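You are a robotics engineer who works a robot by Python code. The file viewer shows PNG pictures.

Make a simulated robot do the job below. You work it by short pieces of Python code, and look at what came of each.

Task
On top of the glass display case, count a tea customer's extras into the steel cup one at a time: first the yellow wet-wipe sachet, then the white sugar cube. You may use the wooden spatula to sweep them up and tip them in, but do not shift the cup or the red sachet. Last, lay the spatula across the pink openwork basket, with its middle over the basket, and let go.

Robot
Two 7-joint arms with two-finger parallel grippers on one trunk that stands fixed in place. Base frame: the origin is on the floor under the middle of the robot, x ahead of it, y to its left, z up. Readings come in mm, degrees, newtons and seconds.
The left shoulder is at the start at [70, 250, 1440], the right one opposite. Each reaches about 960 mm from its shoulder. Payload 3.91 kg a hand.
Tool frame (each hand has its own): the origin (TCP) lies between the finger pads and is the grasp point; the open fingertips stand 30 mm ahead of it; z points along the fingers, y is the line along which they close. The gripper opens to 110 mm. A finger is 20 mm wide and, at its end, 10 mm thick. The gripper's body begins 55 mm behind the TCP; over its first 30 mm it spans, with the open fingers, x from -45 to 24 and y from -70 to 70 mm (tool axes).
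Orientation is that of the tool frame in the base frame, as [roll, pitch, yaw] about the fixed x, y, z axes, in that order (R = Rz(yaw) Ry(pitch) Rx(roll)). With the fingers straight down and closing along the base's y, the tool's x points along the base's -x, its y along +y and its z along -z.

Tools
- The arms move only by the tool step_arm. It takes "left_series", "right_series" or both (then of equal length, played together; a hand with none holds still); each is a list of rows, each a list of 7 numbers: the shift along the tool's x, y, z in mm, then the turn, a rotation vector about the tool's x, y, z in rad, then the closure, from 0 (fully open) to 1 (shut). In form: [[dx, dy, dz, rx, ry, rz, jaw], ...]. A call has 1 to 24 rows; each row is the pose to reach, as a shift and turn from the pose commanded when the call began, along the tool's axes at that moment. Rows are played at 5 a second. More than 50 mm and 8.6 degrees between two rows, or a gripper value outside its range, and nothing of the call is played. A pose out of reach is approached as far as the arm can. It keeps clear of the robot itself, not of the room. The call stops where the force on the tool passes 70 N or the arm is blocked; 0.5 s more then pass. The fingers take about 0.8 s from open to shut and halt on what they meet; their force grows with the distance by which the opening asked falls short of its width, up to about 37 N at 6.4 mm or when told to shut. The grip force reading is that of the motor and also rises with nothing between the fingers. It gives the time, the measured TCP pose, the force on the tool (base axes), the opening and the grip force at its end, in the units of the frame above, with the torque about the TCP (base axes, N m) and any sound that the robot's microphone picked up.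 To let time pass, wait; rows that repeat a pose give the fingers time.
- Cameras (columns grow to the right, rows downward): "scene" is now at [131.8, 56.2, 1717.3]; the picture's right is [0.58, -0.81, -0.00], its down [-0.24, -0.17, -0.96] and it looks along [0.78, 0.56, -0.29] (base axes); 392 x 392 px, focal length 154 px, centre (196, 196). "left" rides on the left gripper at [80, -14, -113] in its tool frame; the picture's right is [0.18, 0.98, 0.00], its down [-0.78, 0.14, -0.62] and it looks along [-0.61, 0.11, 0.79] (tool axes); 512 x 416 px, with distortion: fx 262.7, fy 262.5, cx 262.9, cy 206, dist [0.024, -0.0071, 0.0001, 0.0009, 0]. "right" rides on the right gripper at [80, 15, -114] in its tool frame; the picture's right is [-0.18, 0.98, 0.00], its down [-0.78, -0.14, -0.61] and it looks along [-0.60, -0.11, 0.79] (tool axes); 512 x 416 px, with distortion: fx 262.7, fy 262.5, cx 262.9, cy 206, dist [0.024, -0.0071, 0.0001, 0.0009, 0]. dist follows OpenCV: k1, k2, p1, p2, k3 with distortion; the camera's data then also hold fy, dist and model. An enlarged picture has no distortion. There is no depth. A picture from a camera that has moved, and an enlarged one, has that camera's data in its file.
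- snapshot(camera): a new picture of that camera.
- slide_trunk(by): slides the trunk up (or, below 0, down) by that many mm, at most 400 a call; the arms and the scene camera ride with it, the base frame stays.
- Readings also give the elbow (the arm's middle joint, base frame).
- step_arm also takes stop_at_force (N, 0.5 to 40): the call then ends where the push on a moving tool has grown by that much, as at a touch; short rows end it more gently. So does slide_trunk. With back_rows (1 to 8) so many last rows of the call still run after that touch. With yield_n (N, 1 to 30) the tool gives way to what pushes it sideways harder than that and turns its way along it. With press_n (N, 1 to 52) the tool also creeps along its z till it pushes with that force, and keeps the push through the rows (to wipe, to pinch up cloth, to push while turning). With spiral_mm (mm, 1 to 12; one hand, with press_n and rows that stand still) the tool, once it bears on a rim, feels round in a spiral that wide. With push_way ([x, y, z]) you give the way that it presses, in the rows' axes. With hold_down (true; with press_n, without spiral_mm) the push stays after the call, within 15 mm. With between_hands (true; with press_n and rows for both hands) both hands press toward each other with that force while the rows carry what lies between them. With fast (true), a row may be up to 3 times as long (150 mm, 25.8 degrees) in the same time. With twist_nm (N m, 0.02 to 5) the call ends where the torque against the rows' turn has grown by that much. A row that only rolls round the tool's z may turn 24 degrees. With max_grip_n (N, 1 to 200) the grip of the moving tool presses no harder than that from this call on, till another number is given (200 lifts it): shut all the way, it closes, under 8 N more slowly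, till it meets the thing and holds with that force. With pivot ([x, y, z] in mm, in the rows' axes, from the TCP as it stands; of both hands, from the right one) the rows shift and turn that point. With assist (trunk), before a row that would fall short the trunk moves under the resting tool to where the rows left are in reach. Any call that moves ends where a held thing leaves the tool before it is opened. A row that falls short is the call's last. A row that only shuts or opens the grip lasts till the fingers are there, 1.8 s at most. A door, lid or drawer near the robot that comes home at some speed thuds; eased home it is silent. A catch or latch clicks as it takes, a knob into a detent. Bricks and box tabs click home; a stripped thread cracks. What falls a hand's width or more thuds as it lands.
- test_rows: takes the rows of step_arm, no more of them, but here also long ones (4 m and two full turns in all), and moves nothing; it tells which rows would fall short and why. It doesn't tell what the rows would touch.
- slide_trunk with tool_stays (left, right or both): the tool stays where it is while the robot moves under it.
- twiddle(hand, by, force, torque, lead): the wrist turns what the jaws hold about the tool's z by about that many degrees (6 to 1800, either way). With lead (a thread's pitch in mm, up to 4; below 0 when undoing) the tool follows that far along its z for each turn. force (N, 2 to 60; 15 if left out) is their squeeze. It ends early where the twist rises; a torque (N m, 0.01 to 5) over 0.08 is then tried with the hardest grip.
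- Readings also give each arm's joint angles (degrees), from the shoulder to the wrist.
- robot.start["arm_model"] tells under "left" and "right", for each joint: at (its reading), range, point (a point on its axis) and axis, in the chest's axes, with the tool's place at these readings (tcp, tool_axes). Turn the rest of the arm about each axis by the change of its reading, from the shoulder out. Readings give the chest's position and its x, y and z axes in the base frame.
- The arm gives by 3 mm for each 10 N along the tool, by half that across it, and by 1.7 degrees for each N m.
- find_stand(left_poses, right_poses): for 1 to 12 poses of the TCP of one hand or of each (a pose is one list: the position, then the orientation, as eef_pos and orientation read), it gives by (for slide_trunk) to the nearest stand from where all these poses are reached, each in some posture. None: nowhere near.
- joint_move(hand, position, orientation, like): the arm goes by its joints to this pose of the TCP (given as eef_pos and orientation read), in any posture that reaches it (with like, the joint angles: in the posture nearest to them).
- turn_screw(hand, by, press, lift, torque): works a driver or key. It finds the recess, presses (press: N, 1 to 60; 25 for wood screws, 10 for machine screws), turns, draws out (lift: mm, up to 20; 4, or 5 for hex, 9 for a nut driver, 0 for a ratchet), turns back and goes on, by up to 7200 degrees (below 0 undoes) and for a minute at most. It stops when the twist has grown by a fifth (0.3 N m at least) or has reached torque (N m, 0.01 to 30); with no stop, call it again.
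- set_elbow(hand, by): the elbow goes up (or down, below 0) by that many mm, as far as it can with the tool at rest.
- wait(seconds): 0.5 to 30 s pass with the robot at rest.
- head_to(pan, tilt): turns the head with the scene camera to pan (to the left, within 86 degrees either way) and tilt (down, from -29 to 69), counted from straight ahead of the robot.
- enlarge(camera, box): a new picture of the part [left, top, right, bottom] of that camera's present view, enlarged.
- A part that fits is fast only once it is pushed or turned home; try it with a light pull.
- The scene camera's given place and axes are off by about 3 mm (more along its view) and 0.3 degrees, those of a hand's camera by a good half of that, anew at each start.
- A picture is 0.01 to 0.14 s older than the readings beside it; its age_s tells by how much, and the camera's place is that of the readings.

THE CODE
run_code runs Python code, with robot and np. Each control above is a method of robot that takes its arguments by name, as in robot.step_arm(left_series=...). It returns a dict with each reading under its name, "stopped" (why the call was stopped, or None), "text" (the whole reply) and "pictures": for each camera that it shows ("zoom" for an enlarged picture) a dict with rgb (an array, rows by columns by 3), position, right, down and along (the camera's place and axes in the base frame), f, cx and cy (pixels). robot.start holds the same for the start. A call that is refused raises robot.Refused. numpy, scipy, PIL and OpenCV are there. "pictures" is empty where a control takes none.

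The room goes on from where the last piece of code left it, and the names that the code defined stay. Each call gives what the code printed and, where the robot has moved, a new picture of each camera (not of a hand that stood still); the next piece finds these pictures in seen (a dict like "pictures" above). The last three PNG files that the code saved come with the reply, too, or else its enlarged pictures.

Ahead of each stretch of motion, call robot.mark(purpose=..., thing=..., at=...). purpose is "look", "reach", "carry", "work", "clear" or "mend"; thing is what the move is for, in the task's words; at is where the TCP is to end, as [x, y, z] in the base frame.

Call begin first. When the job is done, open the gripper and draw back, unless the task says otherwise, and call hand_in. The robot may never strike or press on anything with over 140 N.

Request:
begin()

```text
The code runs in /workdir/runs/start0.
time_s: 0.0
left_eef_pos: [420.6, 571.8, 1716.2]
left_orientation: [-179.8, -0.1, -180.0]
left_force: [-0.8, -0.8, -1.4]
left_moment: [-0.02, 0.01, -0.02]
left_opening: 110.3
left_gripper_force: 0.0
left_joint angles: [137.7, -2.7, 80.3, 67.1, 46.6, 115.1, 101.3]
left_elbow: [336.7, 250.7, 1739.0]
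right_eef_pos: [421.0, 54.2, 1711.8]
right_orientation: [-179.9, -0.1, -179.8]
right_force: [-0.1, -0.3, -0.5]
right_moment: [-0.01, 0.02, 0.01]
right_opening: 110.2
right_gripper_force: 0.1
right_joint angles: [144.6, 6.2, -92.0, 70.5, -38.2, 109.4, -107.2]
right_elbow: [302.7, -271.3, 1766.8]
trunk travel left (down, up): [-875.0, 65.0]
chest position: [5.5, 2.1, 1440.5]
chest axes: [[1.0, 0.0, -0.0033], [0.0, 1.0, -0.0011], [0.0033, 0.0011, 1.0]]
head pan, tilt: [35.5, 16.7]
at 0 s; pictures: scene, right, left
```

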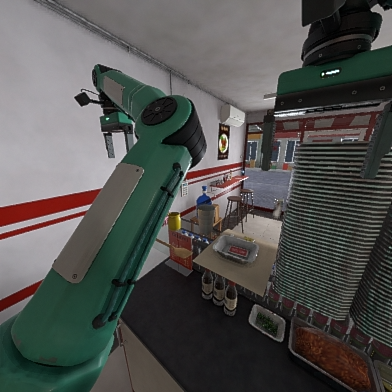

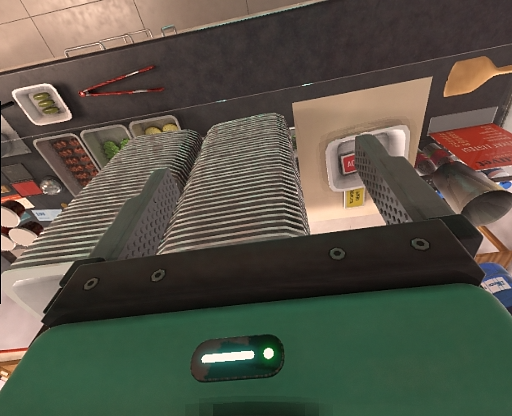

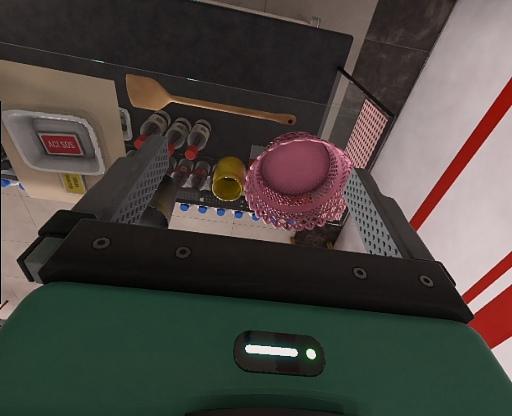

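```python
from PIL import Image
import json
S=robot.start
print(S.keys())
for k,v in S['pictures'].items():
    print(k,{a:(b if a!='rgb' else b.shape) for a,b in v.items()})
print(S['arm_model'])
def sv(p,name,s=2):
    im=Image.fromarray(p['rgb']); im=im.resize((int(im.width*s),int(im.height*s)),Image.LANCZOS); im.save(name)
sv(S['pictures']['scene'],'a.png',3)
sv(S['pictures']['left'],'b.png',2.5)
sv(S['pictures']['right'],'c.png',2.5)
```

```text
dict_keys(['stopped', 'text', 'time_s', 'left_eef_pos', 'left_orientation', 'left_force', 'left_moment', 'left_opening', 'left_gripper_force', 'left_joint angles', 'left_elbow', 'right_eef_pos', 'right_orientation', 'right_force', 'right_moment', 'right_opening', 'right_gripper_force', 'right_joint angles', 'right_elbow', 'trunk travel left (down, up)', 'chest position', 'chest axes', 'head pan, tilt', 'pictures', 'arm_model'])
scene {'position': array([ 131.8,   56.2, 1717.3]), 'right': array([ 0.581 , -0.8139, -0.0011]), 'down': array([-0.2366, -0.1677, -0.957 ]), 'along': array([ 0.7788,  0.5563, -0.29  ]), 'f': 153.7, 'cx': 196.0, 'cy': 196.0, 'age_s': 0.085, 'rgb': (392, 392, 3)}
right {'position': array([ 342. ,   67. , 1825.2]), 'right': array([1.771e-01, 9.842e-01, 3.000e-04]), 'down': array([ 0.7755, -0.1397,  0.6157]), 'along': array([ 0.606 , -0.1088, -0.788 ]), 'f': 262.7, 'cx': 262.9, 'cy': 206.0, 'fy': 262.5, 'dist': array([ 0.024 , -0.0071,  0.0001,  0.0009,  0.    ]), 'model': 'radial', 'age_s': 0.087, 'rgb': (416, 512, 3)}
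left {'position': array([ 341.3,  558.6, 1829.7]), 'right': array([-0.1776,  0.9841, -0.0014]), 'down': array([0.7763, 0.1409, 0.6144]), 'along': array([ 0.6048,  0.1081, -0.789 ]), 'f': 262.7, 'cx': 262.9, 'cy': 206.0, 'fy': 262.5, 'dist': array([ 0.024 , -0.0071,  0.0001,  0.0009,  0.    ]), 'model': 'radial', 'age_s': 0.082, 'rgb': (416, 512, 3)}
{'left': {'at': [137.74, -2.74, 80.32, 67.07, 46.64, 115.08, 101.26], 'range': [[-66.0, 170.0], [-23.0, 147.0], [-147.0, 147.0], [2.0, 144.0], [-164.0, 164.0], [-115.0, 115.0], [-172.0, 172.0]], 'point': [[65.2, 172.8, 0.7], [65.2, 248.4, 0.8], [145.5, 242.6, 89.8], [331.0, 248.7, 300.4], [364.8, 345.2, 363.3], [408.7, 568.6, 470.5], [409.0, 568.7, 415.5]], 'axis': [[0.0, -1.0, -0.0011], [-0.7424, -0.0007, 0.67], [-0.6692, 0.0486, -0.7415], [-0.7372, -0.1687, 0.6543], [-0.1748, -0.8877, -0.4258], [-0.9807, 0.1956, -0.0051], [-0.0055, -0.0011, 1.0]], 'slides': [False, False, False, False, False, False, False], 'tcp': [409.8, 568.8, 280.5], 'tool_axes': [[-1.0, 0.0003, -0.0055], [0.0003, 1.0, 0.0011], [0.0055, 0.0011, -1.0]]}, 'right': {'at': [144.63, 6.18, -92.03, 70.53, -38.23, 109.41, -107.24], 'range': [[-66.0, 170.0], [-23.0, 147.0], [-147.0, 147.0], [2.0, 144.0], [-164.0, 164.0], [-115.0, 115.0], [-172.0, 172.0]], 'point': [[65.2, -176.0, 0.4], [65.2, -251.6, 0.3], [133.9, -264.6, 97.8], [296.1, -275.1, 326.7], [339.0, -177.2, 381.2], [408.6, 49.4, 465.7], [409.0, 49.5, 410.7]], 'axis': [[0.0, -1.0, -0.0011], [0.8174, 0.0006, -0.5761], [0.5727, -0.1086, 0.8125], [-0.8147, 0.0347, 0.5789], [0.2767, 0.9005, 0.3355], [-0.9554, 0.2954, -0.0051], [0.0059, 0.0016, -1.0]], 'slides': [False, False, False, False, False, False, False], 'tcp': [409.8, 49.7, 275.7], 'tool_axes': [[-1.0, -0.0011, -0.0059], [-0.0011, 1.0, 0.0016], [0.0059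, 0.0016, -1.0]]}}
at 0 s; pictures: a.png, b.png, c.png
```

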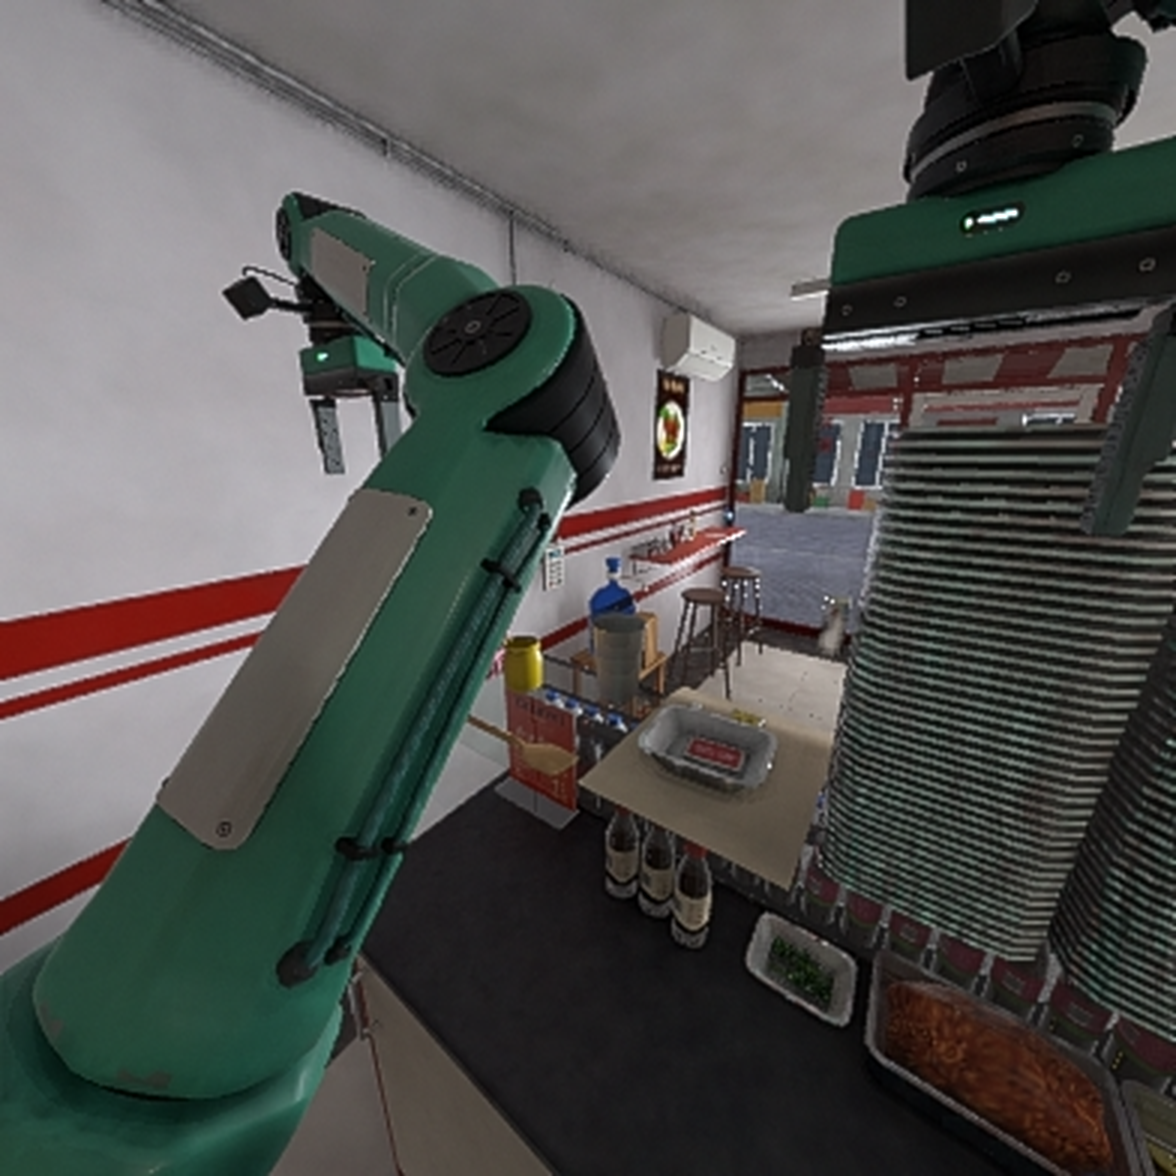

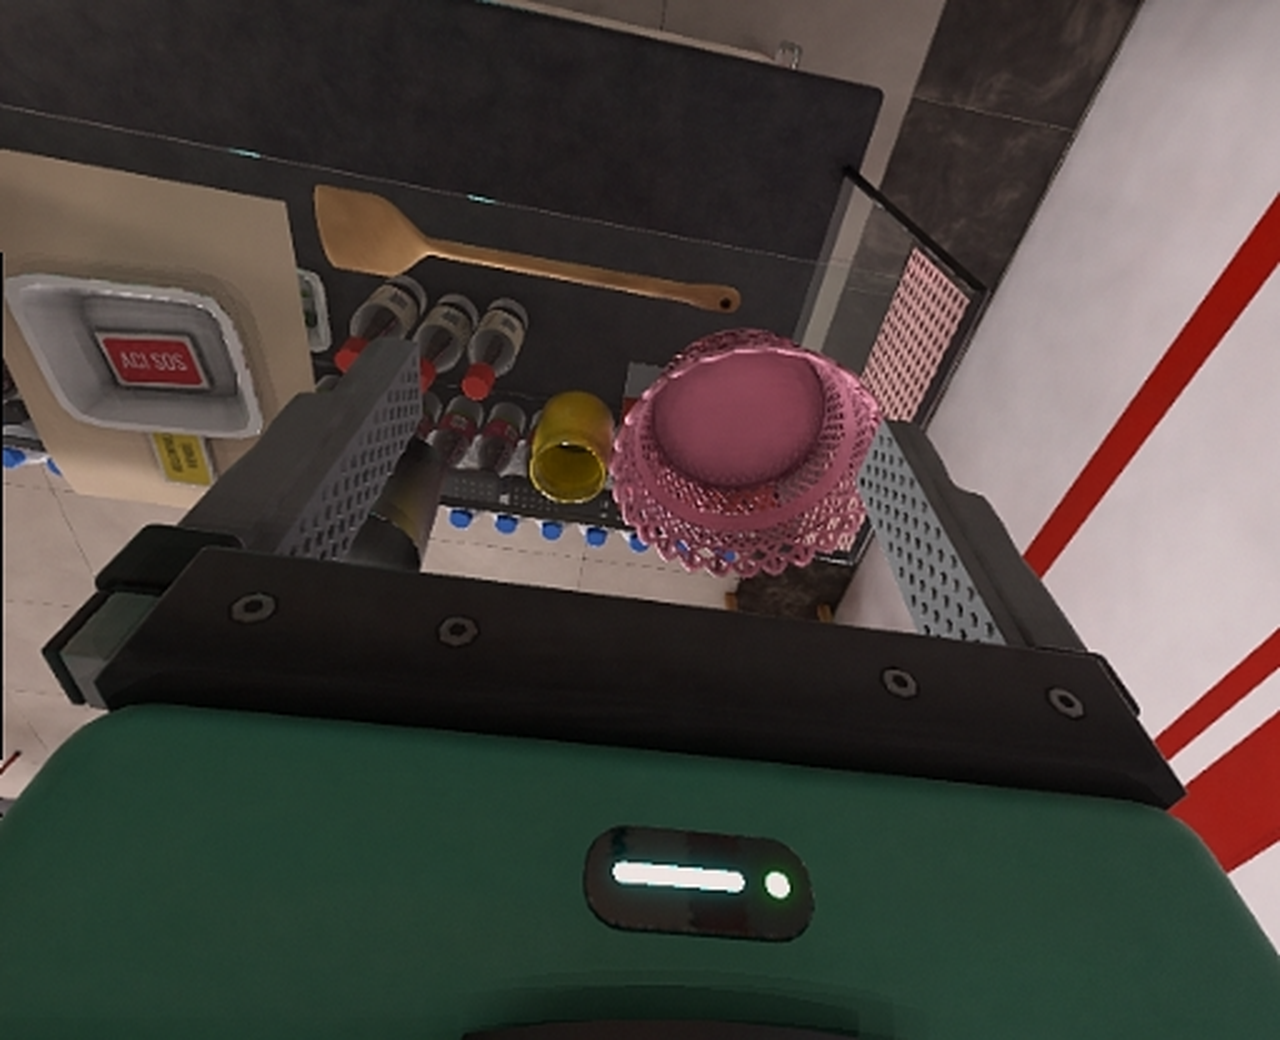

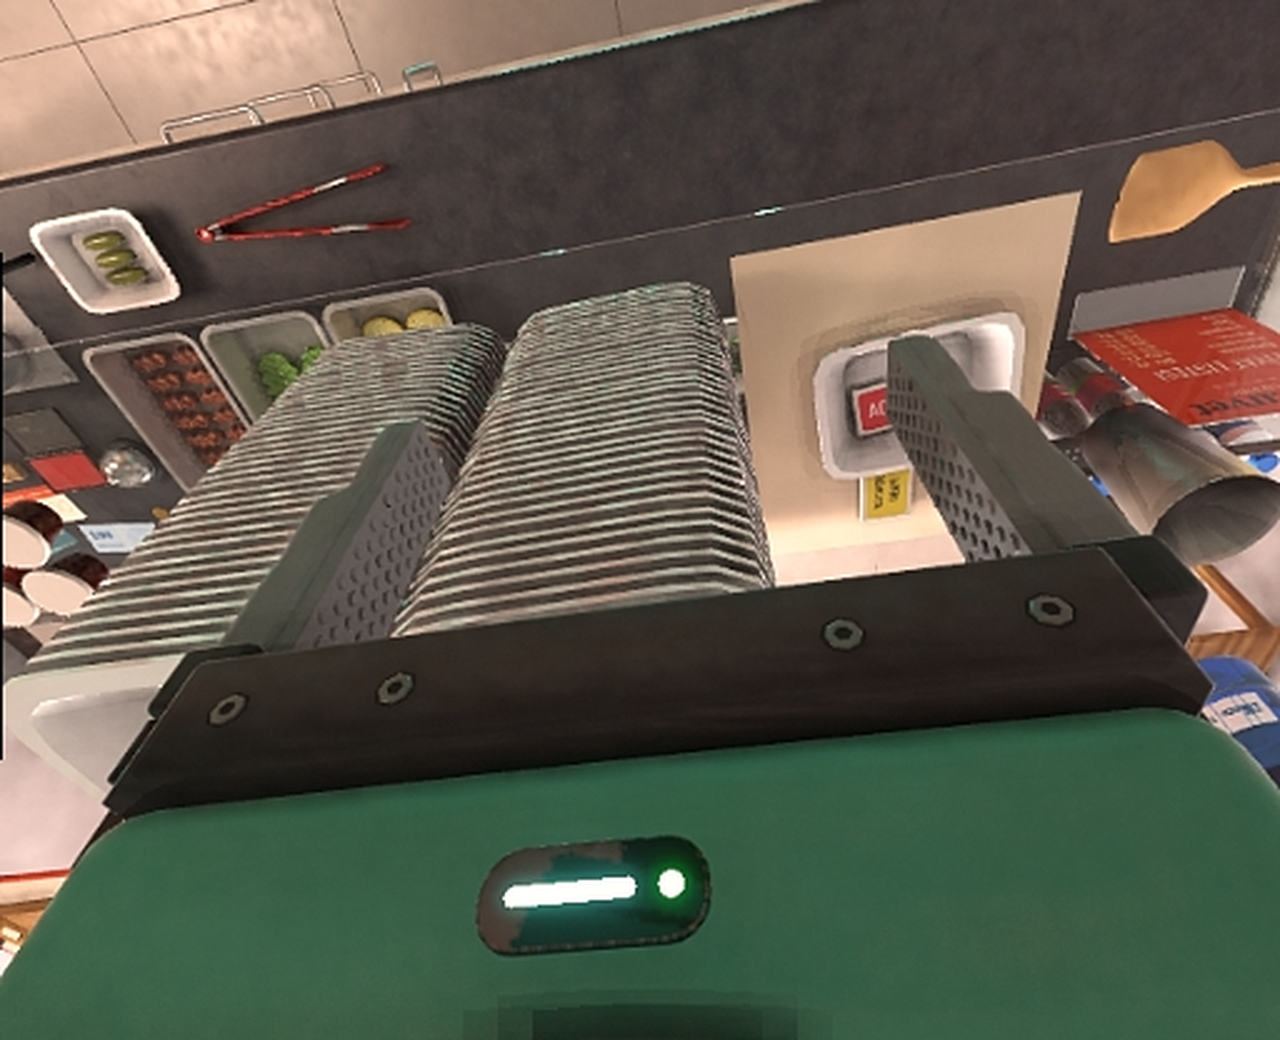

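```python
Z={}
def zoom(cam,box,name):
    r=robot.enlarge(camera=cam,box=box); p=r['pictures']['zoom']; Z[name]=p
    Image.fromarray(p['rgb']).save(name+'.png'); print(name,{a:(b if a!='rgb' else b.shape) for a,b in p.items()})
    return p
zoom('scene',[190,190,290,290],'s1')
zoom('left',[0,70,170,240],'l1')
zoom('right',[280,70,450,240],'r1')
```

```text
s1 {'position': array([ 131.8,   56.2, 1717.3]), 'right': array([ 0.581 , -0.8139, -0.0011]), 'down': array([-0.2366, -0.1677, -0.957 ]), 'along': array([ 0.7788,  0.5563, -0.29  ]), 'f': 602.7, 'cx': 23.5, 'cy': 23.5, 'age_s': 0.085, 'rgb': (392, 392, 3)}
l1 {'position': array([ 341.3,  558.6, 1829.7]), 'right': array([-0.1776,  0.9841, -0.0014]), 'down': array([0.7763, 0.1409, 0.6144]), 'along': array([ 0.6048,  0.1081, -0.789 ]), 'f': 646.8, 'cx': 637.4, 'cy': 332.5, 'age_s': 0.082, 'rgb': (416, 512, 3)}
r1 {'position': array([ 342. ,   67. , 1825.2]), 'right': array([1.771e-01, 9.842e-01, 3.000e-04]), 'down': array([ 0.7755, -0.1397,  0.6157]), 'along': array([ 0.606 , -0.1088, -0.788 ]), 'f': 645.5, 'cx': 8.1, 'cy': 332.4, 'age_s': 0.087, 'rgb': (416, 512, 3)}
at 0 s; pictures: s1.png, l1.png, r1.png
```

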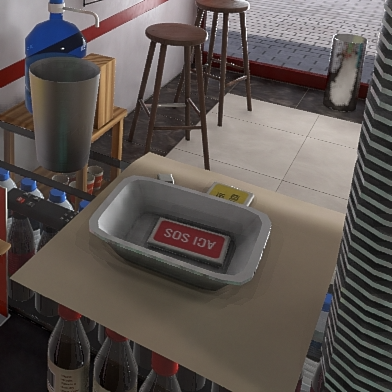

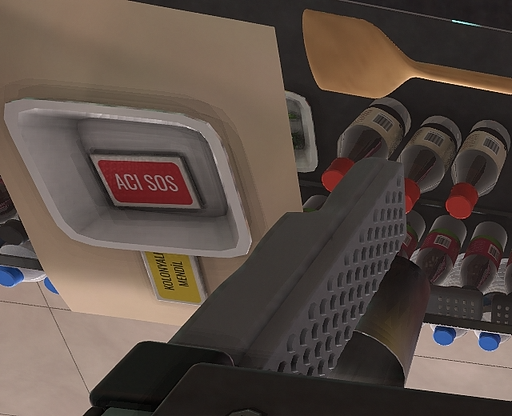

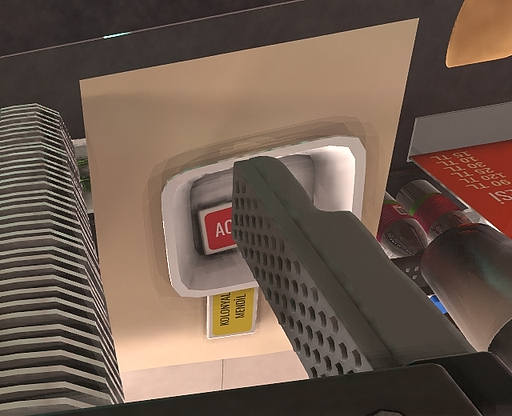

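```python
zoom('scene',[208,215,273,280],'s2')
zoom('scene',[222,228,258,248],'s3')
zoom('scene',[150,195,225,270],'s4')
for n in ['s2','s3','s4']:
    sv(Z[n],n+'.png',2.5)
```

```text
s2 {'position': array([ 131.8,   56.2, 1717.3]), 'right': array([ 0.581 , -0.8139, -0.0011]), 'down': array([-0.2366, -0.1677, -0.957 ]), 'along': array([ 0.7788,  0.5563, -0.29  ]), 'f': 927.2, 'cx': -72.4, 'cy': -114.6, 'age_s': 0.085, 'rgb': (392, 392, 3)}
s3 {'position': array([ 131.8,   56.2, 1717.3]), 'right': array([ 0.581 , -0.8139, -0.0011]), 'down': array([-0.2366, -0.1677, -0.957 ]), 'along': array([ 0.7788,  0.5563, -0.29  ]), 'f': 1674.1, 'cx': -283.1, 'cy': -261.3, 'age_s': 0.085, 'rgb': (392, 392, 3)}
s4 {'position': array([ 131.8,   56.2, 1717.3]), 'right': array([ 0.581 , -0.8139, -0.0011]), 'down': array([-0.2366, -0.1677, -0.957 ]), 'along': array([ 0.7788,  0.5563, -0.29  ]), 'f': 803.6, 'cx': 240.4, 'cy': 5.2, 'age_s': 0.085, 'rgb': (392, 392, 3)}
at 0 s; pictures: s2.png, s3.png, s4.png
```

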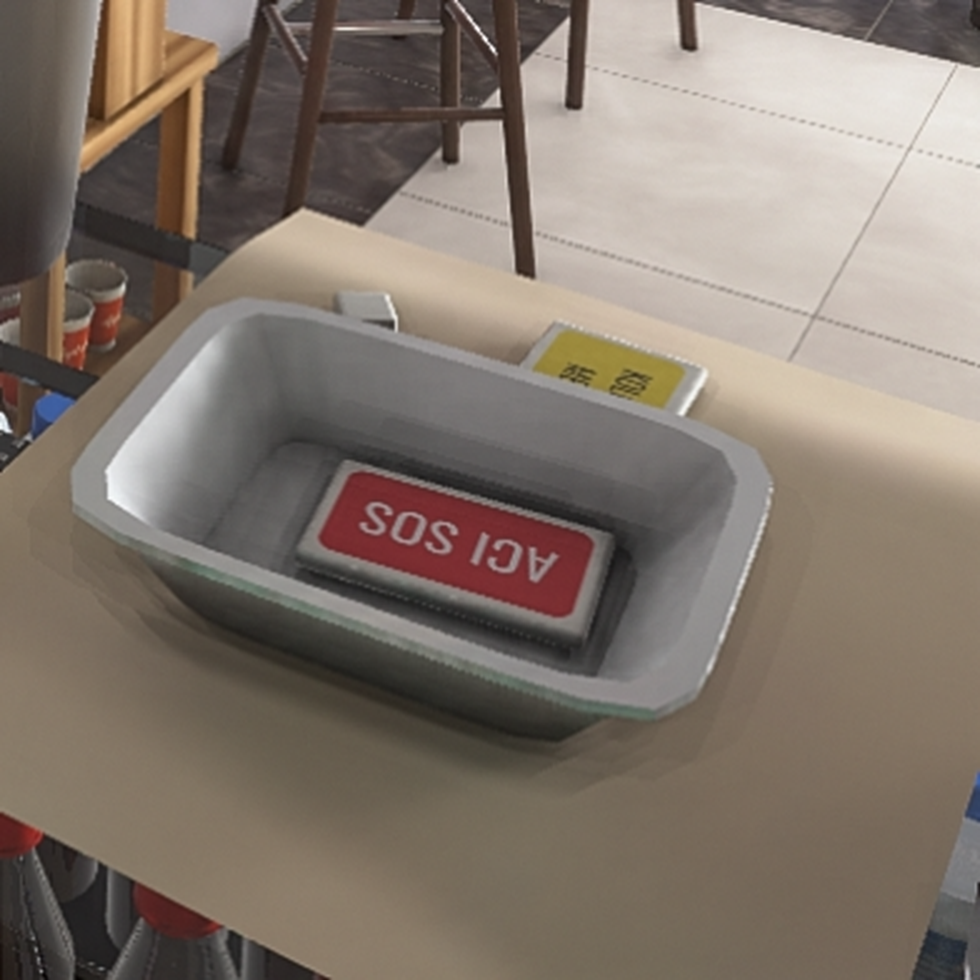

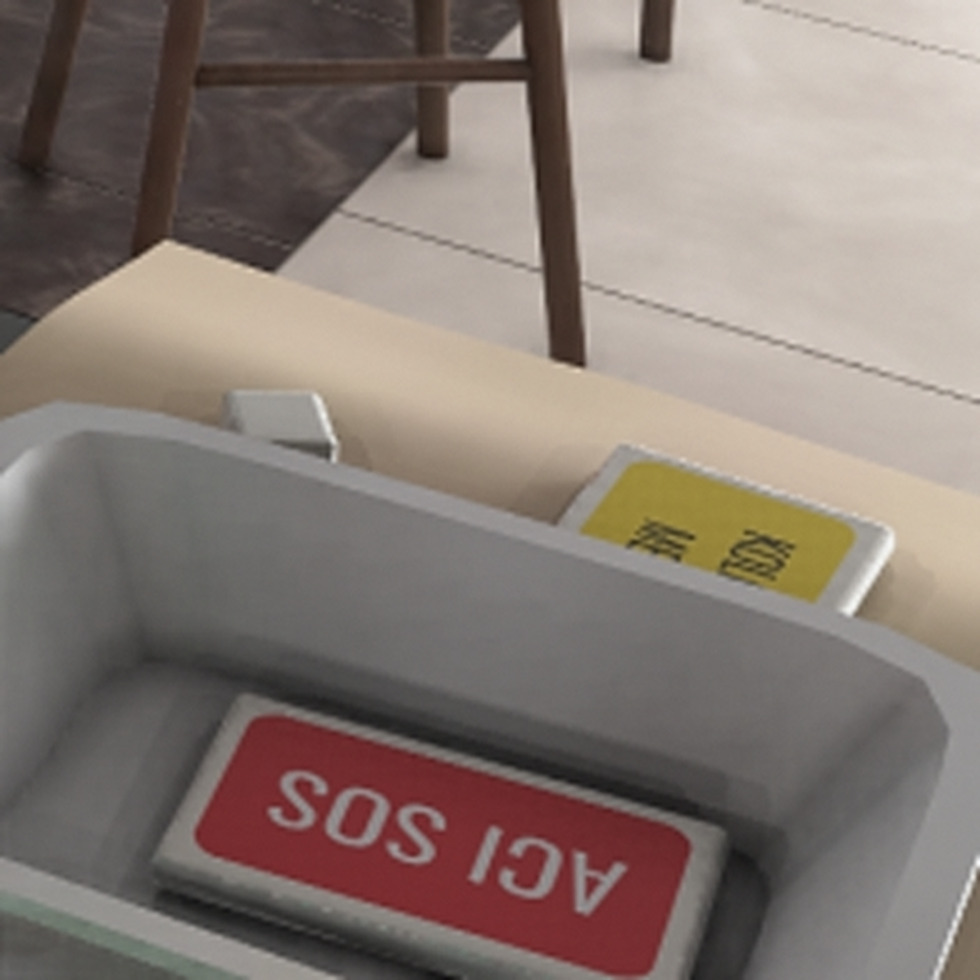

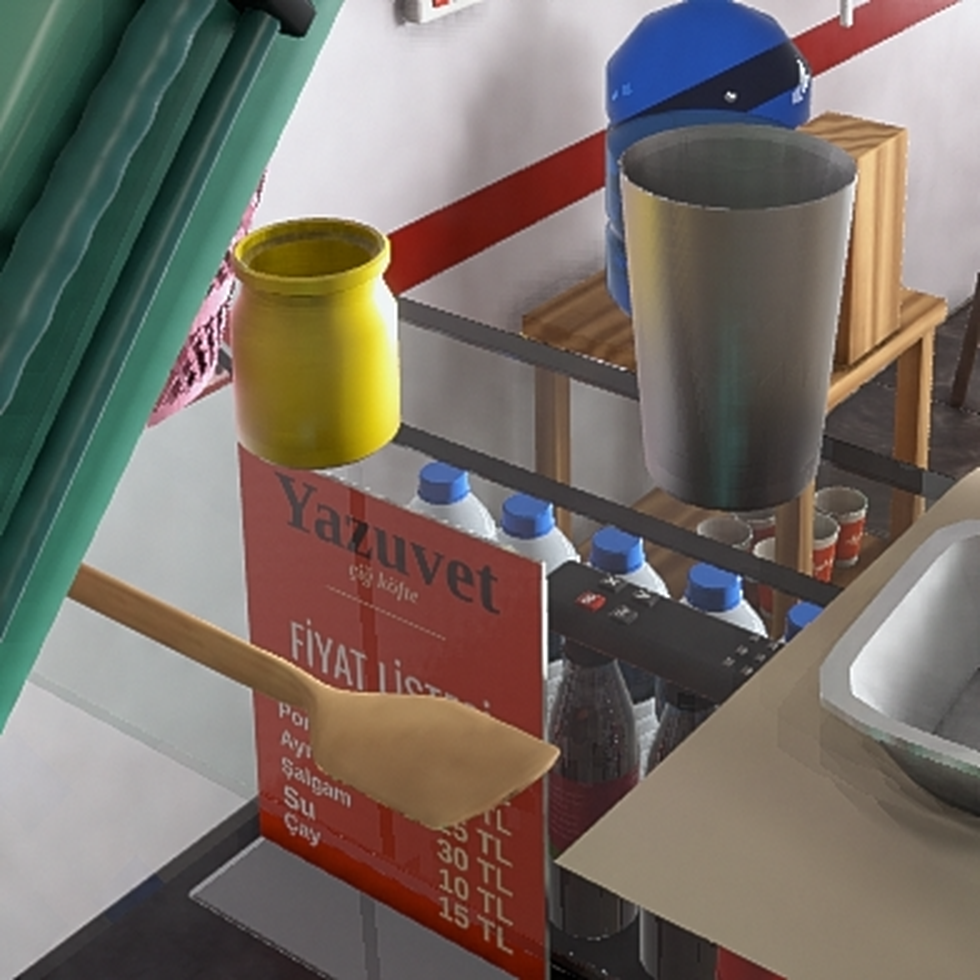

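```python
import cv2
from scipy.spatial.transform import Rotation as Rot
np.set_printoptions(precision=1,suppress=True,linewidth=150)
def ray(p,u,v):
    if 'dist' in p and p['dist'] is not None:
        K=np.array([[p['f'],0,p['cx']],[0,p.get('fy',p['f']),p['cy']],[0,0,1.]])
        x,y=cv2.undistortPoints(np.array([[[u,v]]],float),K,np.array(p['dist'],float))[0,0]
    else:
        x=(u-p['cx'])/p['f']; y=(v-p['cy'])/p['f']
    d=p['along']+x*p['right']+y*p['down']
    return np.array(p['position'],float), d/np.linalg.norm(d)
def tri(*obs):
    A=np.zeros((3,3));b=np.zeros(3);R=[]
    for p,u,v in obs:
        o,d=ray(p,u,v); M=np.eye(3)-np.outer(d,d); A+=M;b+=M@o;R.append((M,o))
    X=np.linalg.solve(A,b)
    return X,np.array([np.linalg.norm(M@(X-o)) for M,o in R])
def onz(p,u,v,z):
    o,d=ray(p,u,v); return o+d*(z-o[2])/d[2]
def proj(p,X):
    d=np.array(X,float)-p['position']; x=d@p['right']/(d@p['along']); y=d@p['down']/(d@p['along'])
    if 'dist' in p:
        k1,k2,p1,p2,k3=p['dist']; r2=x*x+y*y; c=1+k1*r2+k2*r2*r2
        x,y=x*c+2*p1*x*y+p2*(r2+2*x*x), y*c+p1*(r2+2*y*y)+2*p2*x*y
    return np.array([p['cx']+p['f']*x,p['cy']+p.get('fy',p['f'])*y])
P0=S['pictures']
print('paper near left',tri((Z['l1'],274,27),(Z['r1'],419,18),(Z['s4'],553/2.5,860/2.5)))
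print('paper near right',tri((Z['r1'],80,80),(P0['scene'],790/3,888/3)))
print('yellow far right',tri((Z['l1'],158,298),(Z['r1'],208,338),(Z['s3'],893/2.5,528/2.5)))
print('yellow far left',tri((Z['l1'],204,305),(Z['r1'],255,332),(Z['s3'],620/2.5,446/2.5)))
print('red near right',tri((Z['l1'],91,154),(Z['r1'],198,211),(Z['s2'],585/2.5,635/2.5)))
print('spat tip near',tri((Z['l1'],305,10),(P0['right'],1140/2.5,155/2.5),(Z['s4'],440/2.5,826/2.5)))
print('spat tip far',tri((Z['l1'],321,87),(P0['right'],1110/2.5,240/2.5),(Z['s4'],558/2.5,750/2.5)))
print('yellow jar top',tri((P0['left'],568/2.5,472/2.5),(Z['s4'],312/2.5,248/2.5)))
print('cup top',tri((P0['right'],1222/2.5,520/2.5),(Z['s4'],738/2.5,167/2.5)))
zoom('left',[110,60,310,150],'l2')
zoom('left',[230,110,370,250],'l3')
zoom('right',[400,130,512,242],'r2')
for n in ['l2','l3','r2']:
    sv(Z[n],n+'.png',2)
```

```text
paper near left (array([ 493.1,  328.2, 1342.1]), array([1.1, 1. , 1.9]))
paper near right (array([ 493.6,   93.3, 1341.7]), array([0.2, 0.2]))
yellow far right (array([ 751.9,  187. , 1345. ]), array([0.1, 0.5, 0.5]))
yellow far left (array([ 749.6,  229.4, 1347.3]), array([1. , 0.5, 1.4]))
red near right (array([ 612. ,  176.6, 1349.7]), array([0.3, 0.7, 0.5]))
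spat tip near (array([ 475.6,  354.4, 1351.6]), array([0.6, 0.7, 0.7]))
spat tip far (array([ 530.3,  355. , 1341.6]), array([0.6, 1.2, 1.3]))
yellow jar top (array([ 627.4,  541.4, 1419.1]), array([0.1, 0.1]))
cup top (array([ 695. ,  400.8, 1462. ]), array([1.3, 1.3]))
l2 {'position': array([ 341.3,  558.6, 1829.7]), 'right': array([-0.2,  1. , -0. ]), 'down': array([0.8, 0.1, 0.6]), 'along': array([ 0.6,  0.1, -0.8]), 'f': 676.2, 'cx': 390.9, 'cy': 466.3, 'age_s': 0.082, 'rgb': (416, 512, 3)}
l3 {'position': array([ 341.3,  558.6, 1829.7]), 'right': array([-0.2,  1. , -0. ]), 'down': array([0.8, 0.1, 0.6]), 'along': array([ 0.6,  0.1, -0.8]), 'f': 781.9, 'cx': 146.1, 'cy': 284.9, 'age_s': 0.082, 'rgb': (416, 512, 3)}
r2 {'position': array([ 342. ,   67. , 1825.2]), 'right': array([0.2, 1. , 0. ]), 'down': array([ 0.8, -0.1,  0.6]), 'along': array([ 0.6, -0.1, -0.8]), 'f': 982.9, 'cx': -455.9, 'cy': 282.1, 'age_s': 0.087, 'rgb': (416, 512, 3)}
at 0 s; pictures: l2.png, l3.png, r2.png
```

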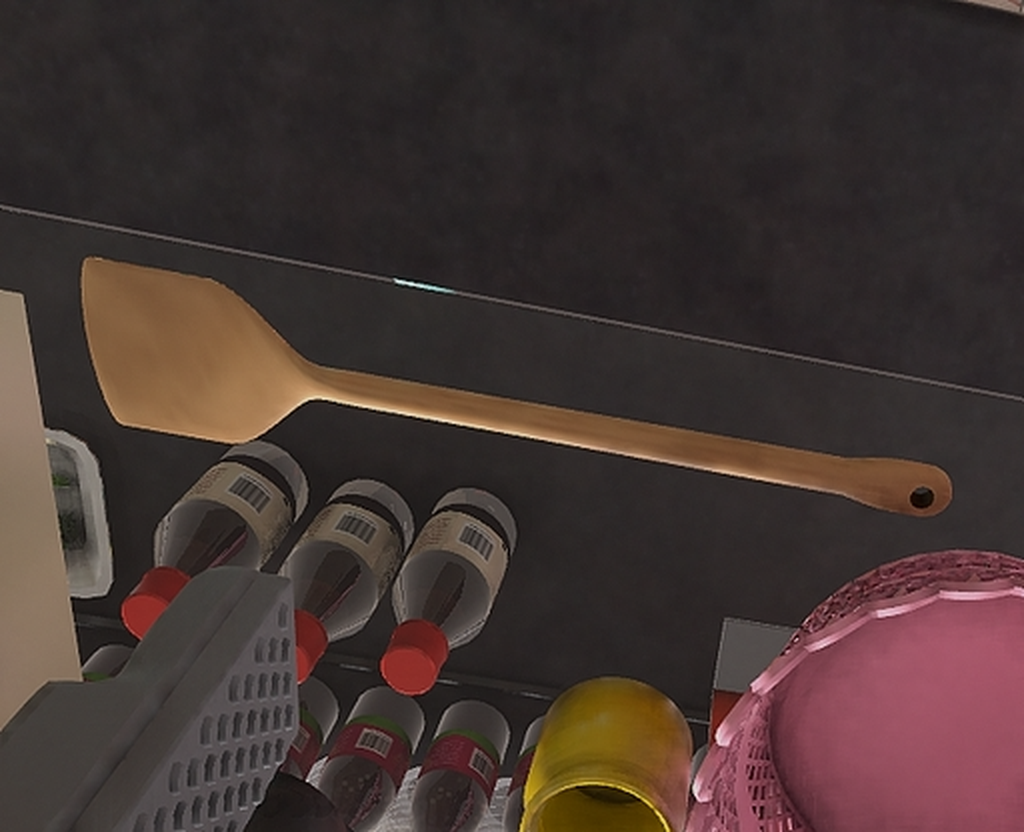

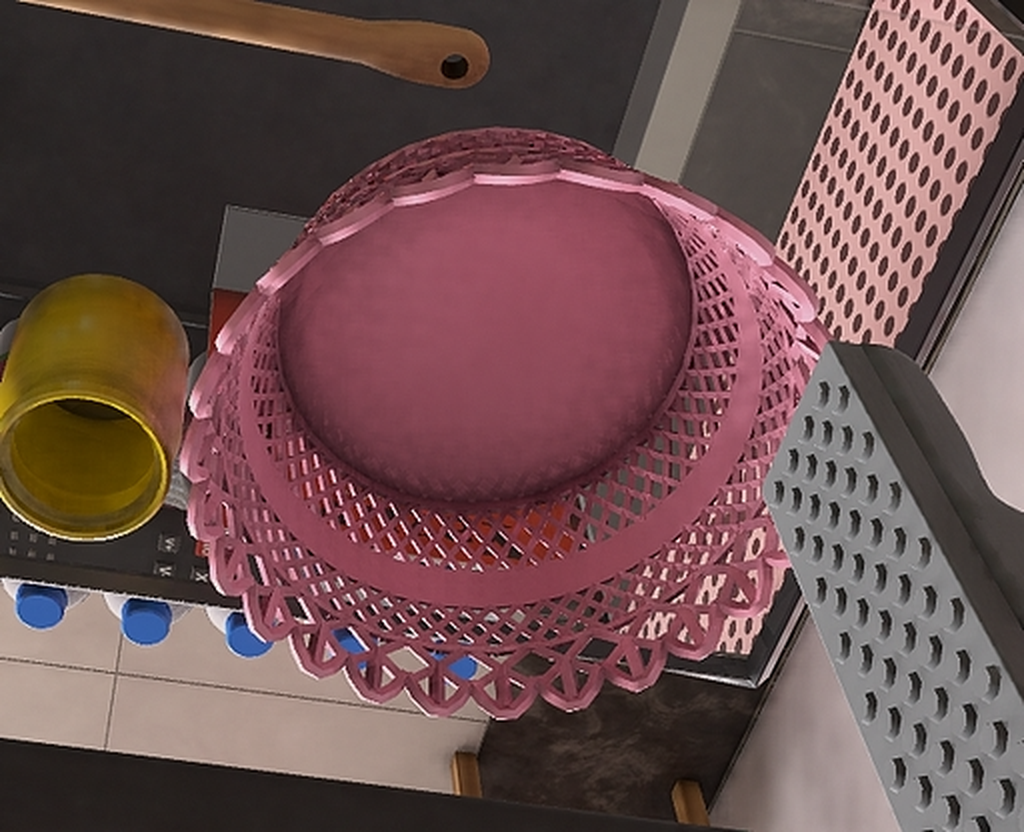

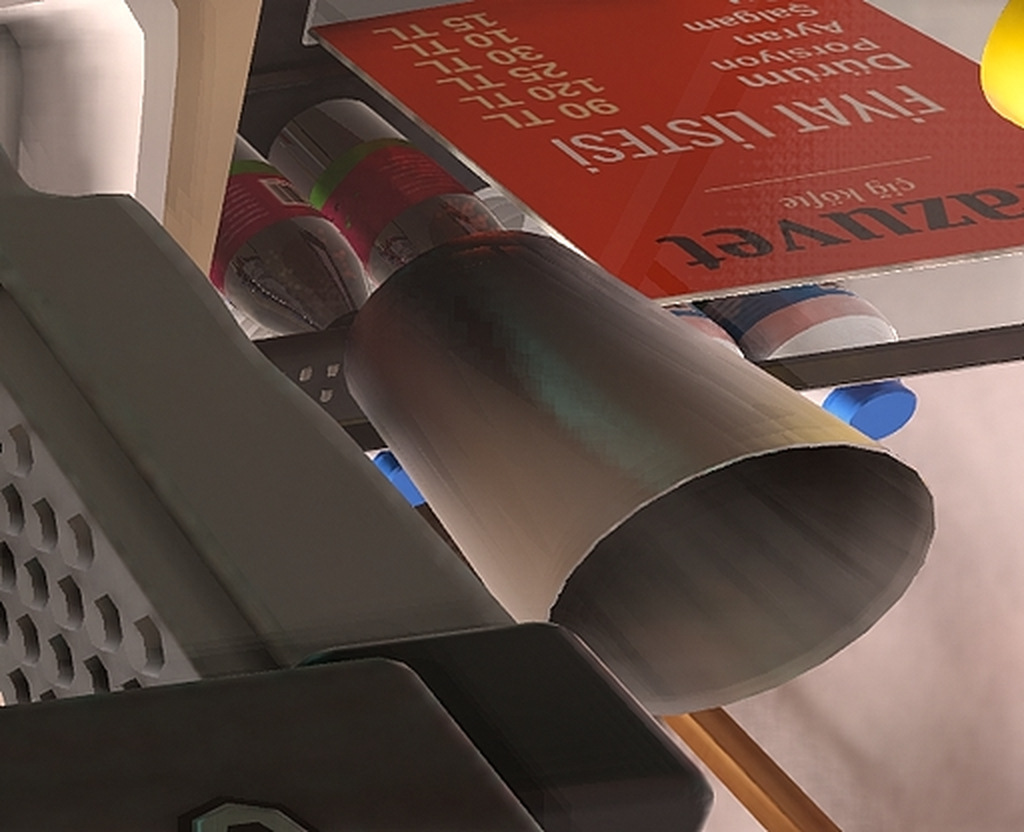

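```python
ZG=1341
def topdown(p,z,x0=420,x1=860,y0=-50,y1=900,s=1.3):
    ys=np.arange(y1,y0,-1/s); xs=np.arange(x1,x0,-1/s)
    Y,X=np.meshgrid(ys,xs); D=np.stack([X,Y,np.full_like(X,z)],-1)-p['position']
    a=D@p['along']; x=D@p['right']/a; y=D@p['down']/a
    if 'dist' in p:
        k1,k2,p1,p2,k3=p['dist']; r2=x*x+y*y; c=1+k1*r2+k2*r2*r2
        x,y=x*c+2*p1*x*y+p2*(r2+2*x*x), y*c+p1*(r2+2*y*y)+2*p2*x*y
    u=p['cx']+p['f']*x; v=p['cy']+p.get('fy',p['f'])*y
    u[a<=0]=-10
    im=cv2.remap(np.ascontiguousarray(p['rgb']),u.astype(np.float32),v.astype(np.float32),cv2.INTER_CUBIC)
    st=50 if s<3 else 10
    for gx in range(int(np.ceil(x0/st))*st,int(x1),st):
        r=int((x1-gx)*s); cv2.line(im,(0,r),(12,r),(0,255,255),1); cv2.putText(im,str(gx),(14,r+4),0,0.4,(0,255,255),1)
        for gy in range(int(np.ceil(y0/st))*st,int(y1),st):
            cv2.circle(im,(int((y1-gy)*s),r),1,(0,255,255),-1)
    for gy in range(int(np.ceil(y0/st))*st,int(y1),st):
        c=int((y1-gy)*s); cv2.putText(im,str(gy),(c-12,12),0,0.4,(0,255,255),1)
    return im
Image.fromarray(np.vstack([topdown(P0['left'],ZG),topdown(P0['right'],ZG)])).save('a.png')
print('cup rim from r2 z1462',[onz(Z['r2'],u/2,v/2,1462) for u,v in [(553,620),(800,446),(933,520),(690,714),(660,492),(850,650)]])
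print('cup rim from s4 z1462',[onz(Z['s4'],u/2.5,v/2.5,1462) for u,v in [(620,165),(857,170),(738,125),(738,210)]])
print('cube top',[onz(Z['s3'],u/2.5,v/2.5,1353) for u,v in [(226,392),(318,392),(335,440),(243,438)]])
print('yellow',[onz(Z['l1'],u,v,1346) for u,v in [(158,298),(204,305),(140,252),(195,257)]],[onz(Z['r1'],u,v,1346) for u,v in [(208,338),(255,332),(207,297),(258,288)]])
print('tray corners')
print(tri((Z['s2'],232/2.5,298/2.5),(Z['l1'],248,255)))
print(tri((Z['s2'],765/2.5,450/2.5),(Z['l1'],68,238),(Z['r1'],180,296)))
print(tri((Z['s2'],72/2.5,500/2.5),(Z['l1'],212,124),(Z['r1'],358,139)))
print('spatula',[onz(Z['l2'],u/2,v/2,1350) for u,v in [(88,260),(120,422),(218,282),(245,442),(315,368),(315,400),(600,418),(595,450),(840,456),(835,492),(952,490),(922,497)]])
for z in (1400,1420,1440):
    print('basket',z,[onz(Z['l3'],u/2,v/2,z) for u,v in [(510,175),(185,460),(500,718),(815,320),(260,285),(280,640),(720,645),(700,205)]])
print('basket bottom',[onz(Z['l3'],u/2,v/2,1345) for u,v in [(510,130),(280,330),(695,290),(470,505)]])
```

```text
cup rim from r2 z1462 [array([ 700.3,  359.6, 1462. ]), array([ 656.2,  400.2, 1462. ]), array([ 684. ,  437.6, 1462. ]), array([ 738.8,  401.6, 1462. ]), array([ 664.3,  373.2, 1462. ]), array([ 723.2,  433.2, 1462. ])]
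cup rim from s4 z1462 [array([ 671.7,  433.7, 1462. ]), array([ 715.5,  363.7, 1462. ]), array([ 730.4,  421.5, 1462. ]), array([ 660.6,  378.3, 1462. ])]
cube top [array([ 716.4,  285.3, 1353. ]), array([ 725.2,  273. , 1353. ]), array([ 712.9,  265. , 1353. ]), array([ 704.9,  277.4, 1353. ])]
yellow [array([ 750.9,  188. , 1346. ]), array([ 751.7,  227.5, 1346. ]), array([ 702.1,  185.8, 1346. ]), array([ 698.9,  231.5, 1346. ])] [array([ 750.8,  186.3, 1346. ]), array([ 751.3,  229.8, 1346. ]), array([ 702.4,  184.9, 1346. ]), array([ 700.6,  229.7, 1346. ])]
tray corners
(array([ 666.6,  294.8, 1373.7]), array([1.8, 1.8]))
(array([ 676.6,  155.1, 1373.9]), array([0.8, 1. , 0.4]))
(array([ 561.1,  286.3, 1370.6]), array([1.2, 0.4, 1.3]))
spatula [array([ 477.2,  353.9, 1350. ]), array([ 528.7,  358. , 1350. ]), array([ 476.4,  394.9, 1350. ]), array([ 528. ,  400.4, 1350. ]), array([ 498.3,  425.3, 1350. ]), array([ 509.1,  425. , 1350. ]), array([ 497.6,  522.1, 1350. ]), array([ 509. ,  521.4, 1350. ]), array([ 495.7,  606.7, 1350. ]), array([ 508.6,  607.5, 1350. ]), array([ 500.4,  648.6, 1350. ]), array([ 504.8,  638.7, 1350. ])]
basket 1400 [array([ 516.1,  654. , 1400. ]), array([ 631.8,  574.5, 1400. ]), array([ 726.2,  706.9, 1400. ]), array([ 545.3,  759.3, 1400. ]), array([ 564.1,  588.3, 1400. ]), array([ 703.1,  618.8, 1400. ]), array([ 677. ,  775.8, 1400. ]), array([ 515.2,  711.5, 1400. ])]
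basket 1420 [array([ 507.9,  649.5, 1420. ]), array([ 618.3,  573.7, 1420. ]), array([ 708.3,  700. , 1420. ]), array([ 535.8,  750. , 1420. ]), array([ 553.7,  586.9, 1420. ]), array([ 686.2,  616. , 1420. ]), array([ 661.3,  765.7, 1420. ]), array([ 507.1,  704.4, 1420. ])]
basket 1440 [array([ 499.8,  645.1, 1440. ]), array([ 604.7,  573. , 1440. ]), array([ 690.4,  693.1, 1440. ]), array([ 526.3,  740.6, 1440. ]), array([ 543.3,  585.5, 1440. ]), array([ 669.4,  613.2, 1440. ]), array([ 645.7,  755.6, 1440. ]), array([ 499. ,  697.3, 1440. ])]
basket bottom [array([ 523.6,  662.2, 1345. ]), array([ 608.6,  601.9, 1345. ]), array([ 567.8,  739.9, 1345. ]), array([ 670.,  686., 1345.])]
at 0 s; pictures: a.png
```

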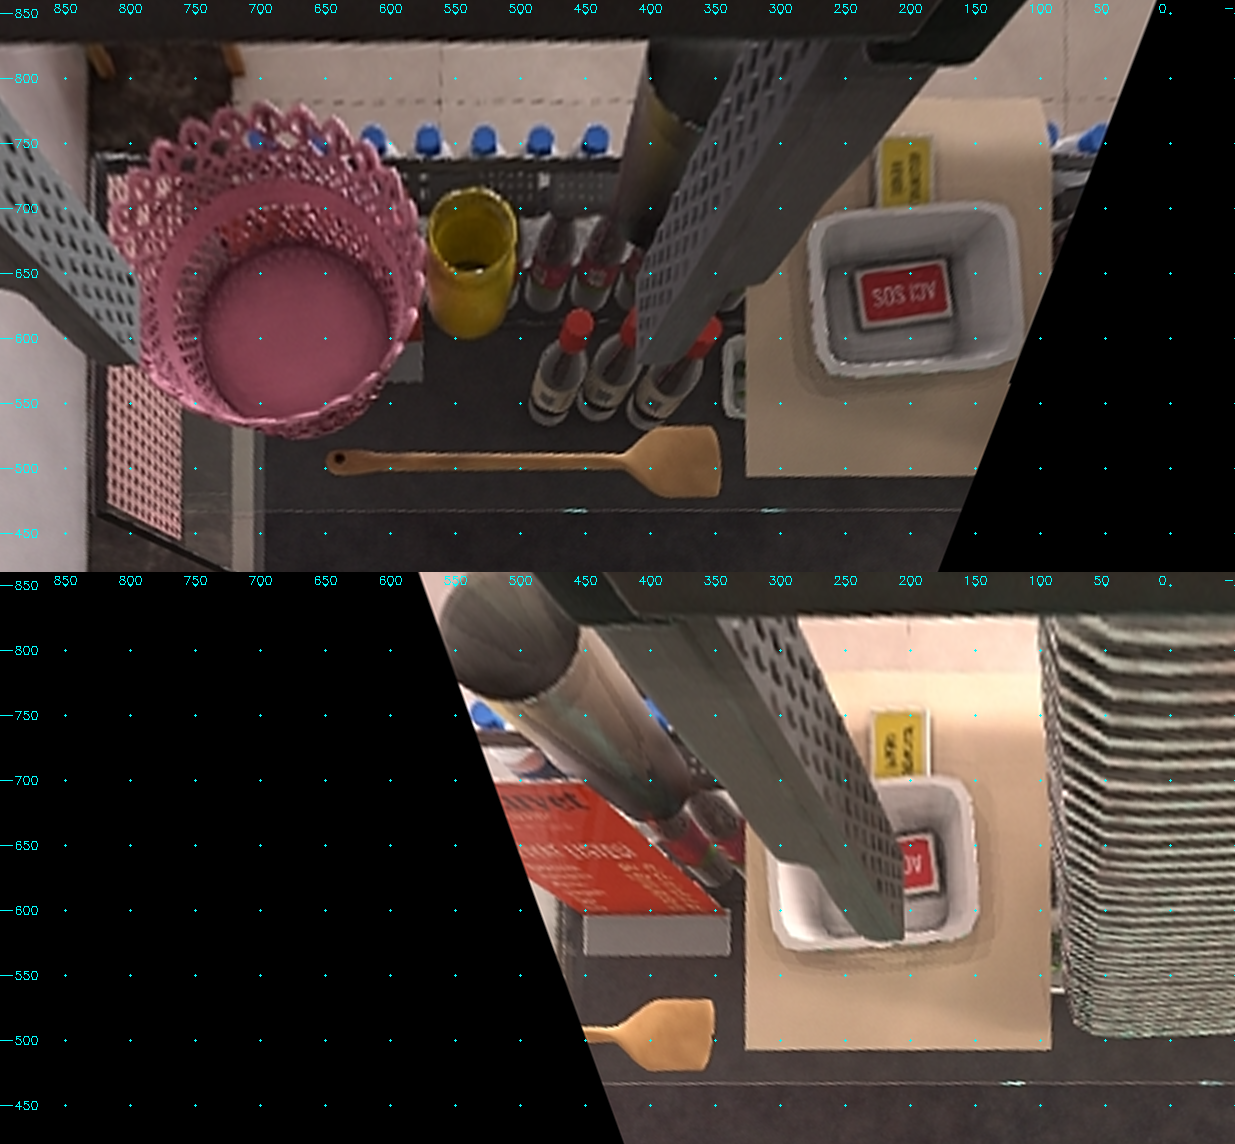

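```python
def ony(p,u,v,y):
    o,d=ray(p,u,v); return o+d*(y-o[1])/d[1]
print('paper left edge',[ony(Z['s2'],u/2.5,v/2.5,327) for u,v in [(0,472),(100,378),(190,293),(235,250),(270,227),(303,208)]])
print('red',[onz(Z['s2'],u/2.5,v/2.5,1349.7) for u,v in [(585,635),(615,535),(345,460),(297,550)]])
print('tray rim far',[onz(Z['s2'],u/2.5,v/2.5,1373) for u,v in [(232,298),(330,313),(500,362),(680,415),(757,450)]])
print('stack', [ony(P0['scene'],u/3,v/3,78) for u,v in [(900,432),(822,850),(860,620)]])
def Rm(o): return Rot.from_euler('xyz',o,degrees=True)
def ori(yaw=0,a=0,roll=0):
    # fingers down, camera toward the robot; a: fingers tilted forward; yaw about base z
    R0=Rot.from_matrix(np.diag([-1,1,-1.]))
    return Rot.from_euler('z',yaw,degrees=True)*Rot.from_euler('y',-a,degrees=True)*Rot.from_euler('x',roll,degrees=True)*R0
cur=dict(S)
def pose(h='left'): return np.array(cur[h+'_eef_pos'],float),Rm(cur[h+'_orientation'])
def row(p0,R0,p,R,j): return [*map(float,R0.inv().apply(np.array(p,float)-p0)),*map(float,(R0.inv()*R).as_rotvec()),float(j)]
p0,R0=pose()
seq=[((600,330,1600),ori()),((735,208,1470),ori()),((735,208,1372),ori()),((735,208,1480),ori(0,10)),((690,330,1560),ori(10,55)),((670,395,1500),ori(12,75))]
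r=robot.test_rows(left_series=[row(p0,R0,p,R,0.4) for p,R in seq]); print(r['text'])
seq=[((600,330,1600),ori()),((745,208,1470),ori(0,-15)),((745,208,1372),ori(0,-15))]
r=robot.test_rows(left_series=[row(p0,R0,p,R,0.4) for p,R in seq]); print(r['text'])
```

```text
paper left edge [array([ 593.6,  327. , 1344.2]), array([ 648.5,  327. , 1344.1]), array([ 704.7,  327. , 1344.1]), array([ 735.7,  327. , 1344.2]), array([ 761.8,  327. , 1340.4]), array([ 788.1,  327. , 1335.4])]
red [array([ 612.2,  177.1, 1349.7]), array([ 654.1,  183.1, 1349.7]), array([ 644.4,  251.3, 1349.7]), array([ 602.1,  245.9, 1349.7])]
tray rim far [array([ 664.7,  295.2, 1373. ]), array([ 673.3,  269.7, 1373. ]), array([ 676.8,  222.9, 1373. ]), array([ 679.7,  176.8, 1373. ]), array([ 675.4,  156.8, 1373. ])]
stack [array([ 569.8,   78. , 1728.9]), array([ 558.6,   78. , 1338.2]), array([ 505. ,   78. , 1596.7])]
left hand would fall short: row 2, 3, 4, 5, 6 (row 2: the arm would meet the robot's body; short by 154.0 mm and 0.0 degrees; another posture of the arm reaches the last pose; with assist the robot looks for a place from which the rows are in reach)
left hand would fall short: row 2, 3 (row 2: the arm would meet the other arm; short by 118.0 mm and 8.0 degrees; another posture of the arm reaches the last pose; with assist the robot looks for a place from which the rows are in reach)
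at 0 s; pictures: scene
```

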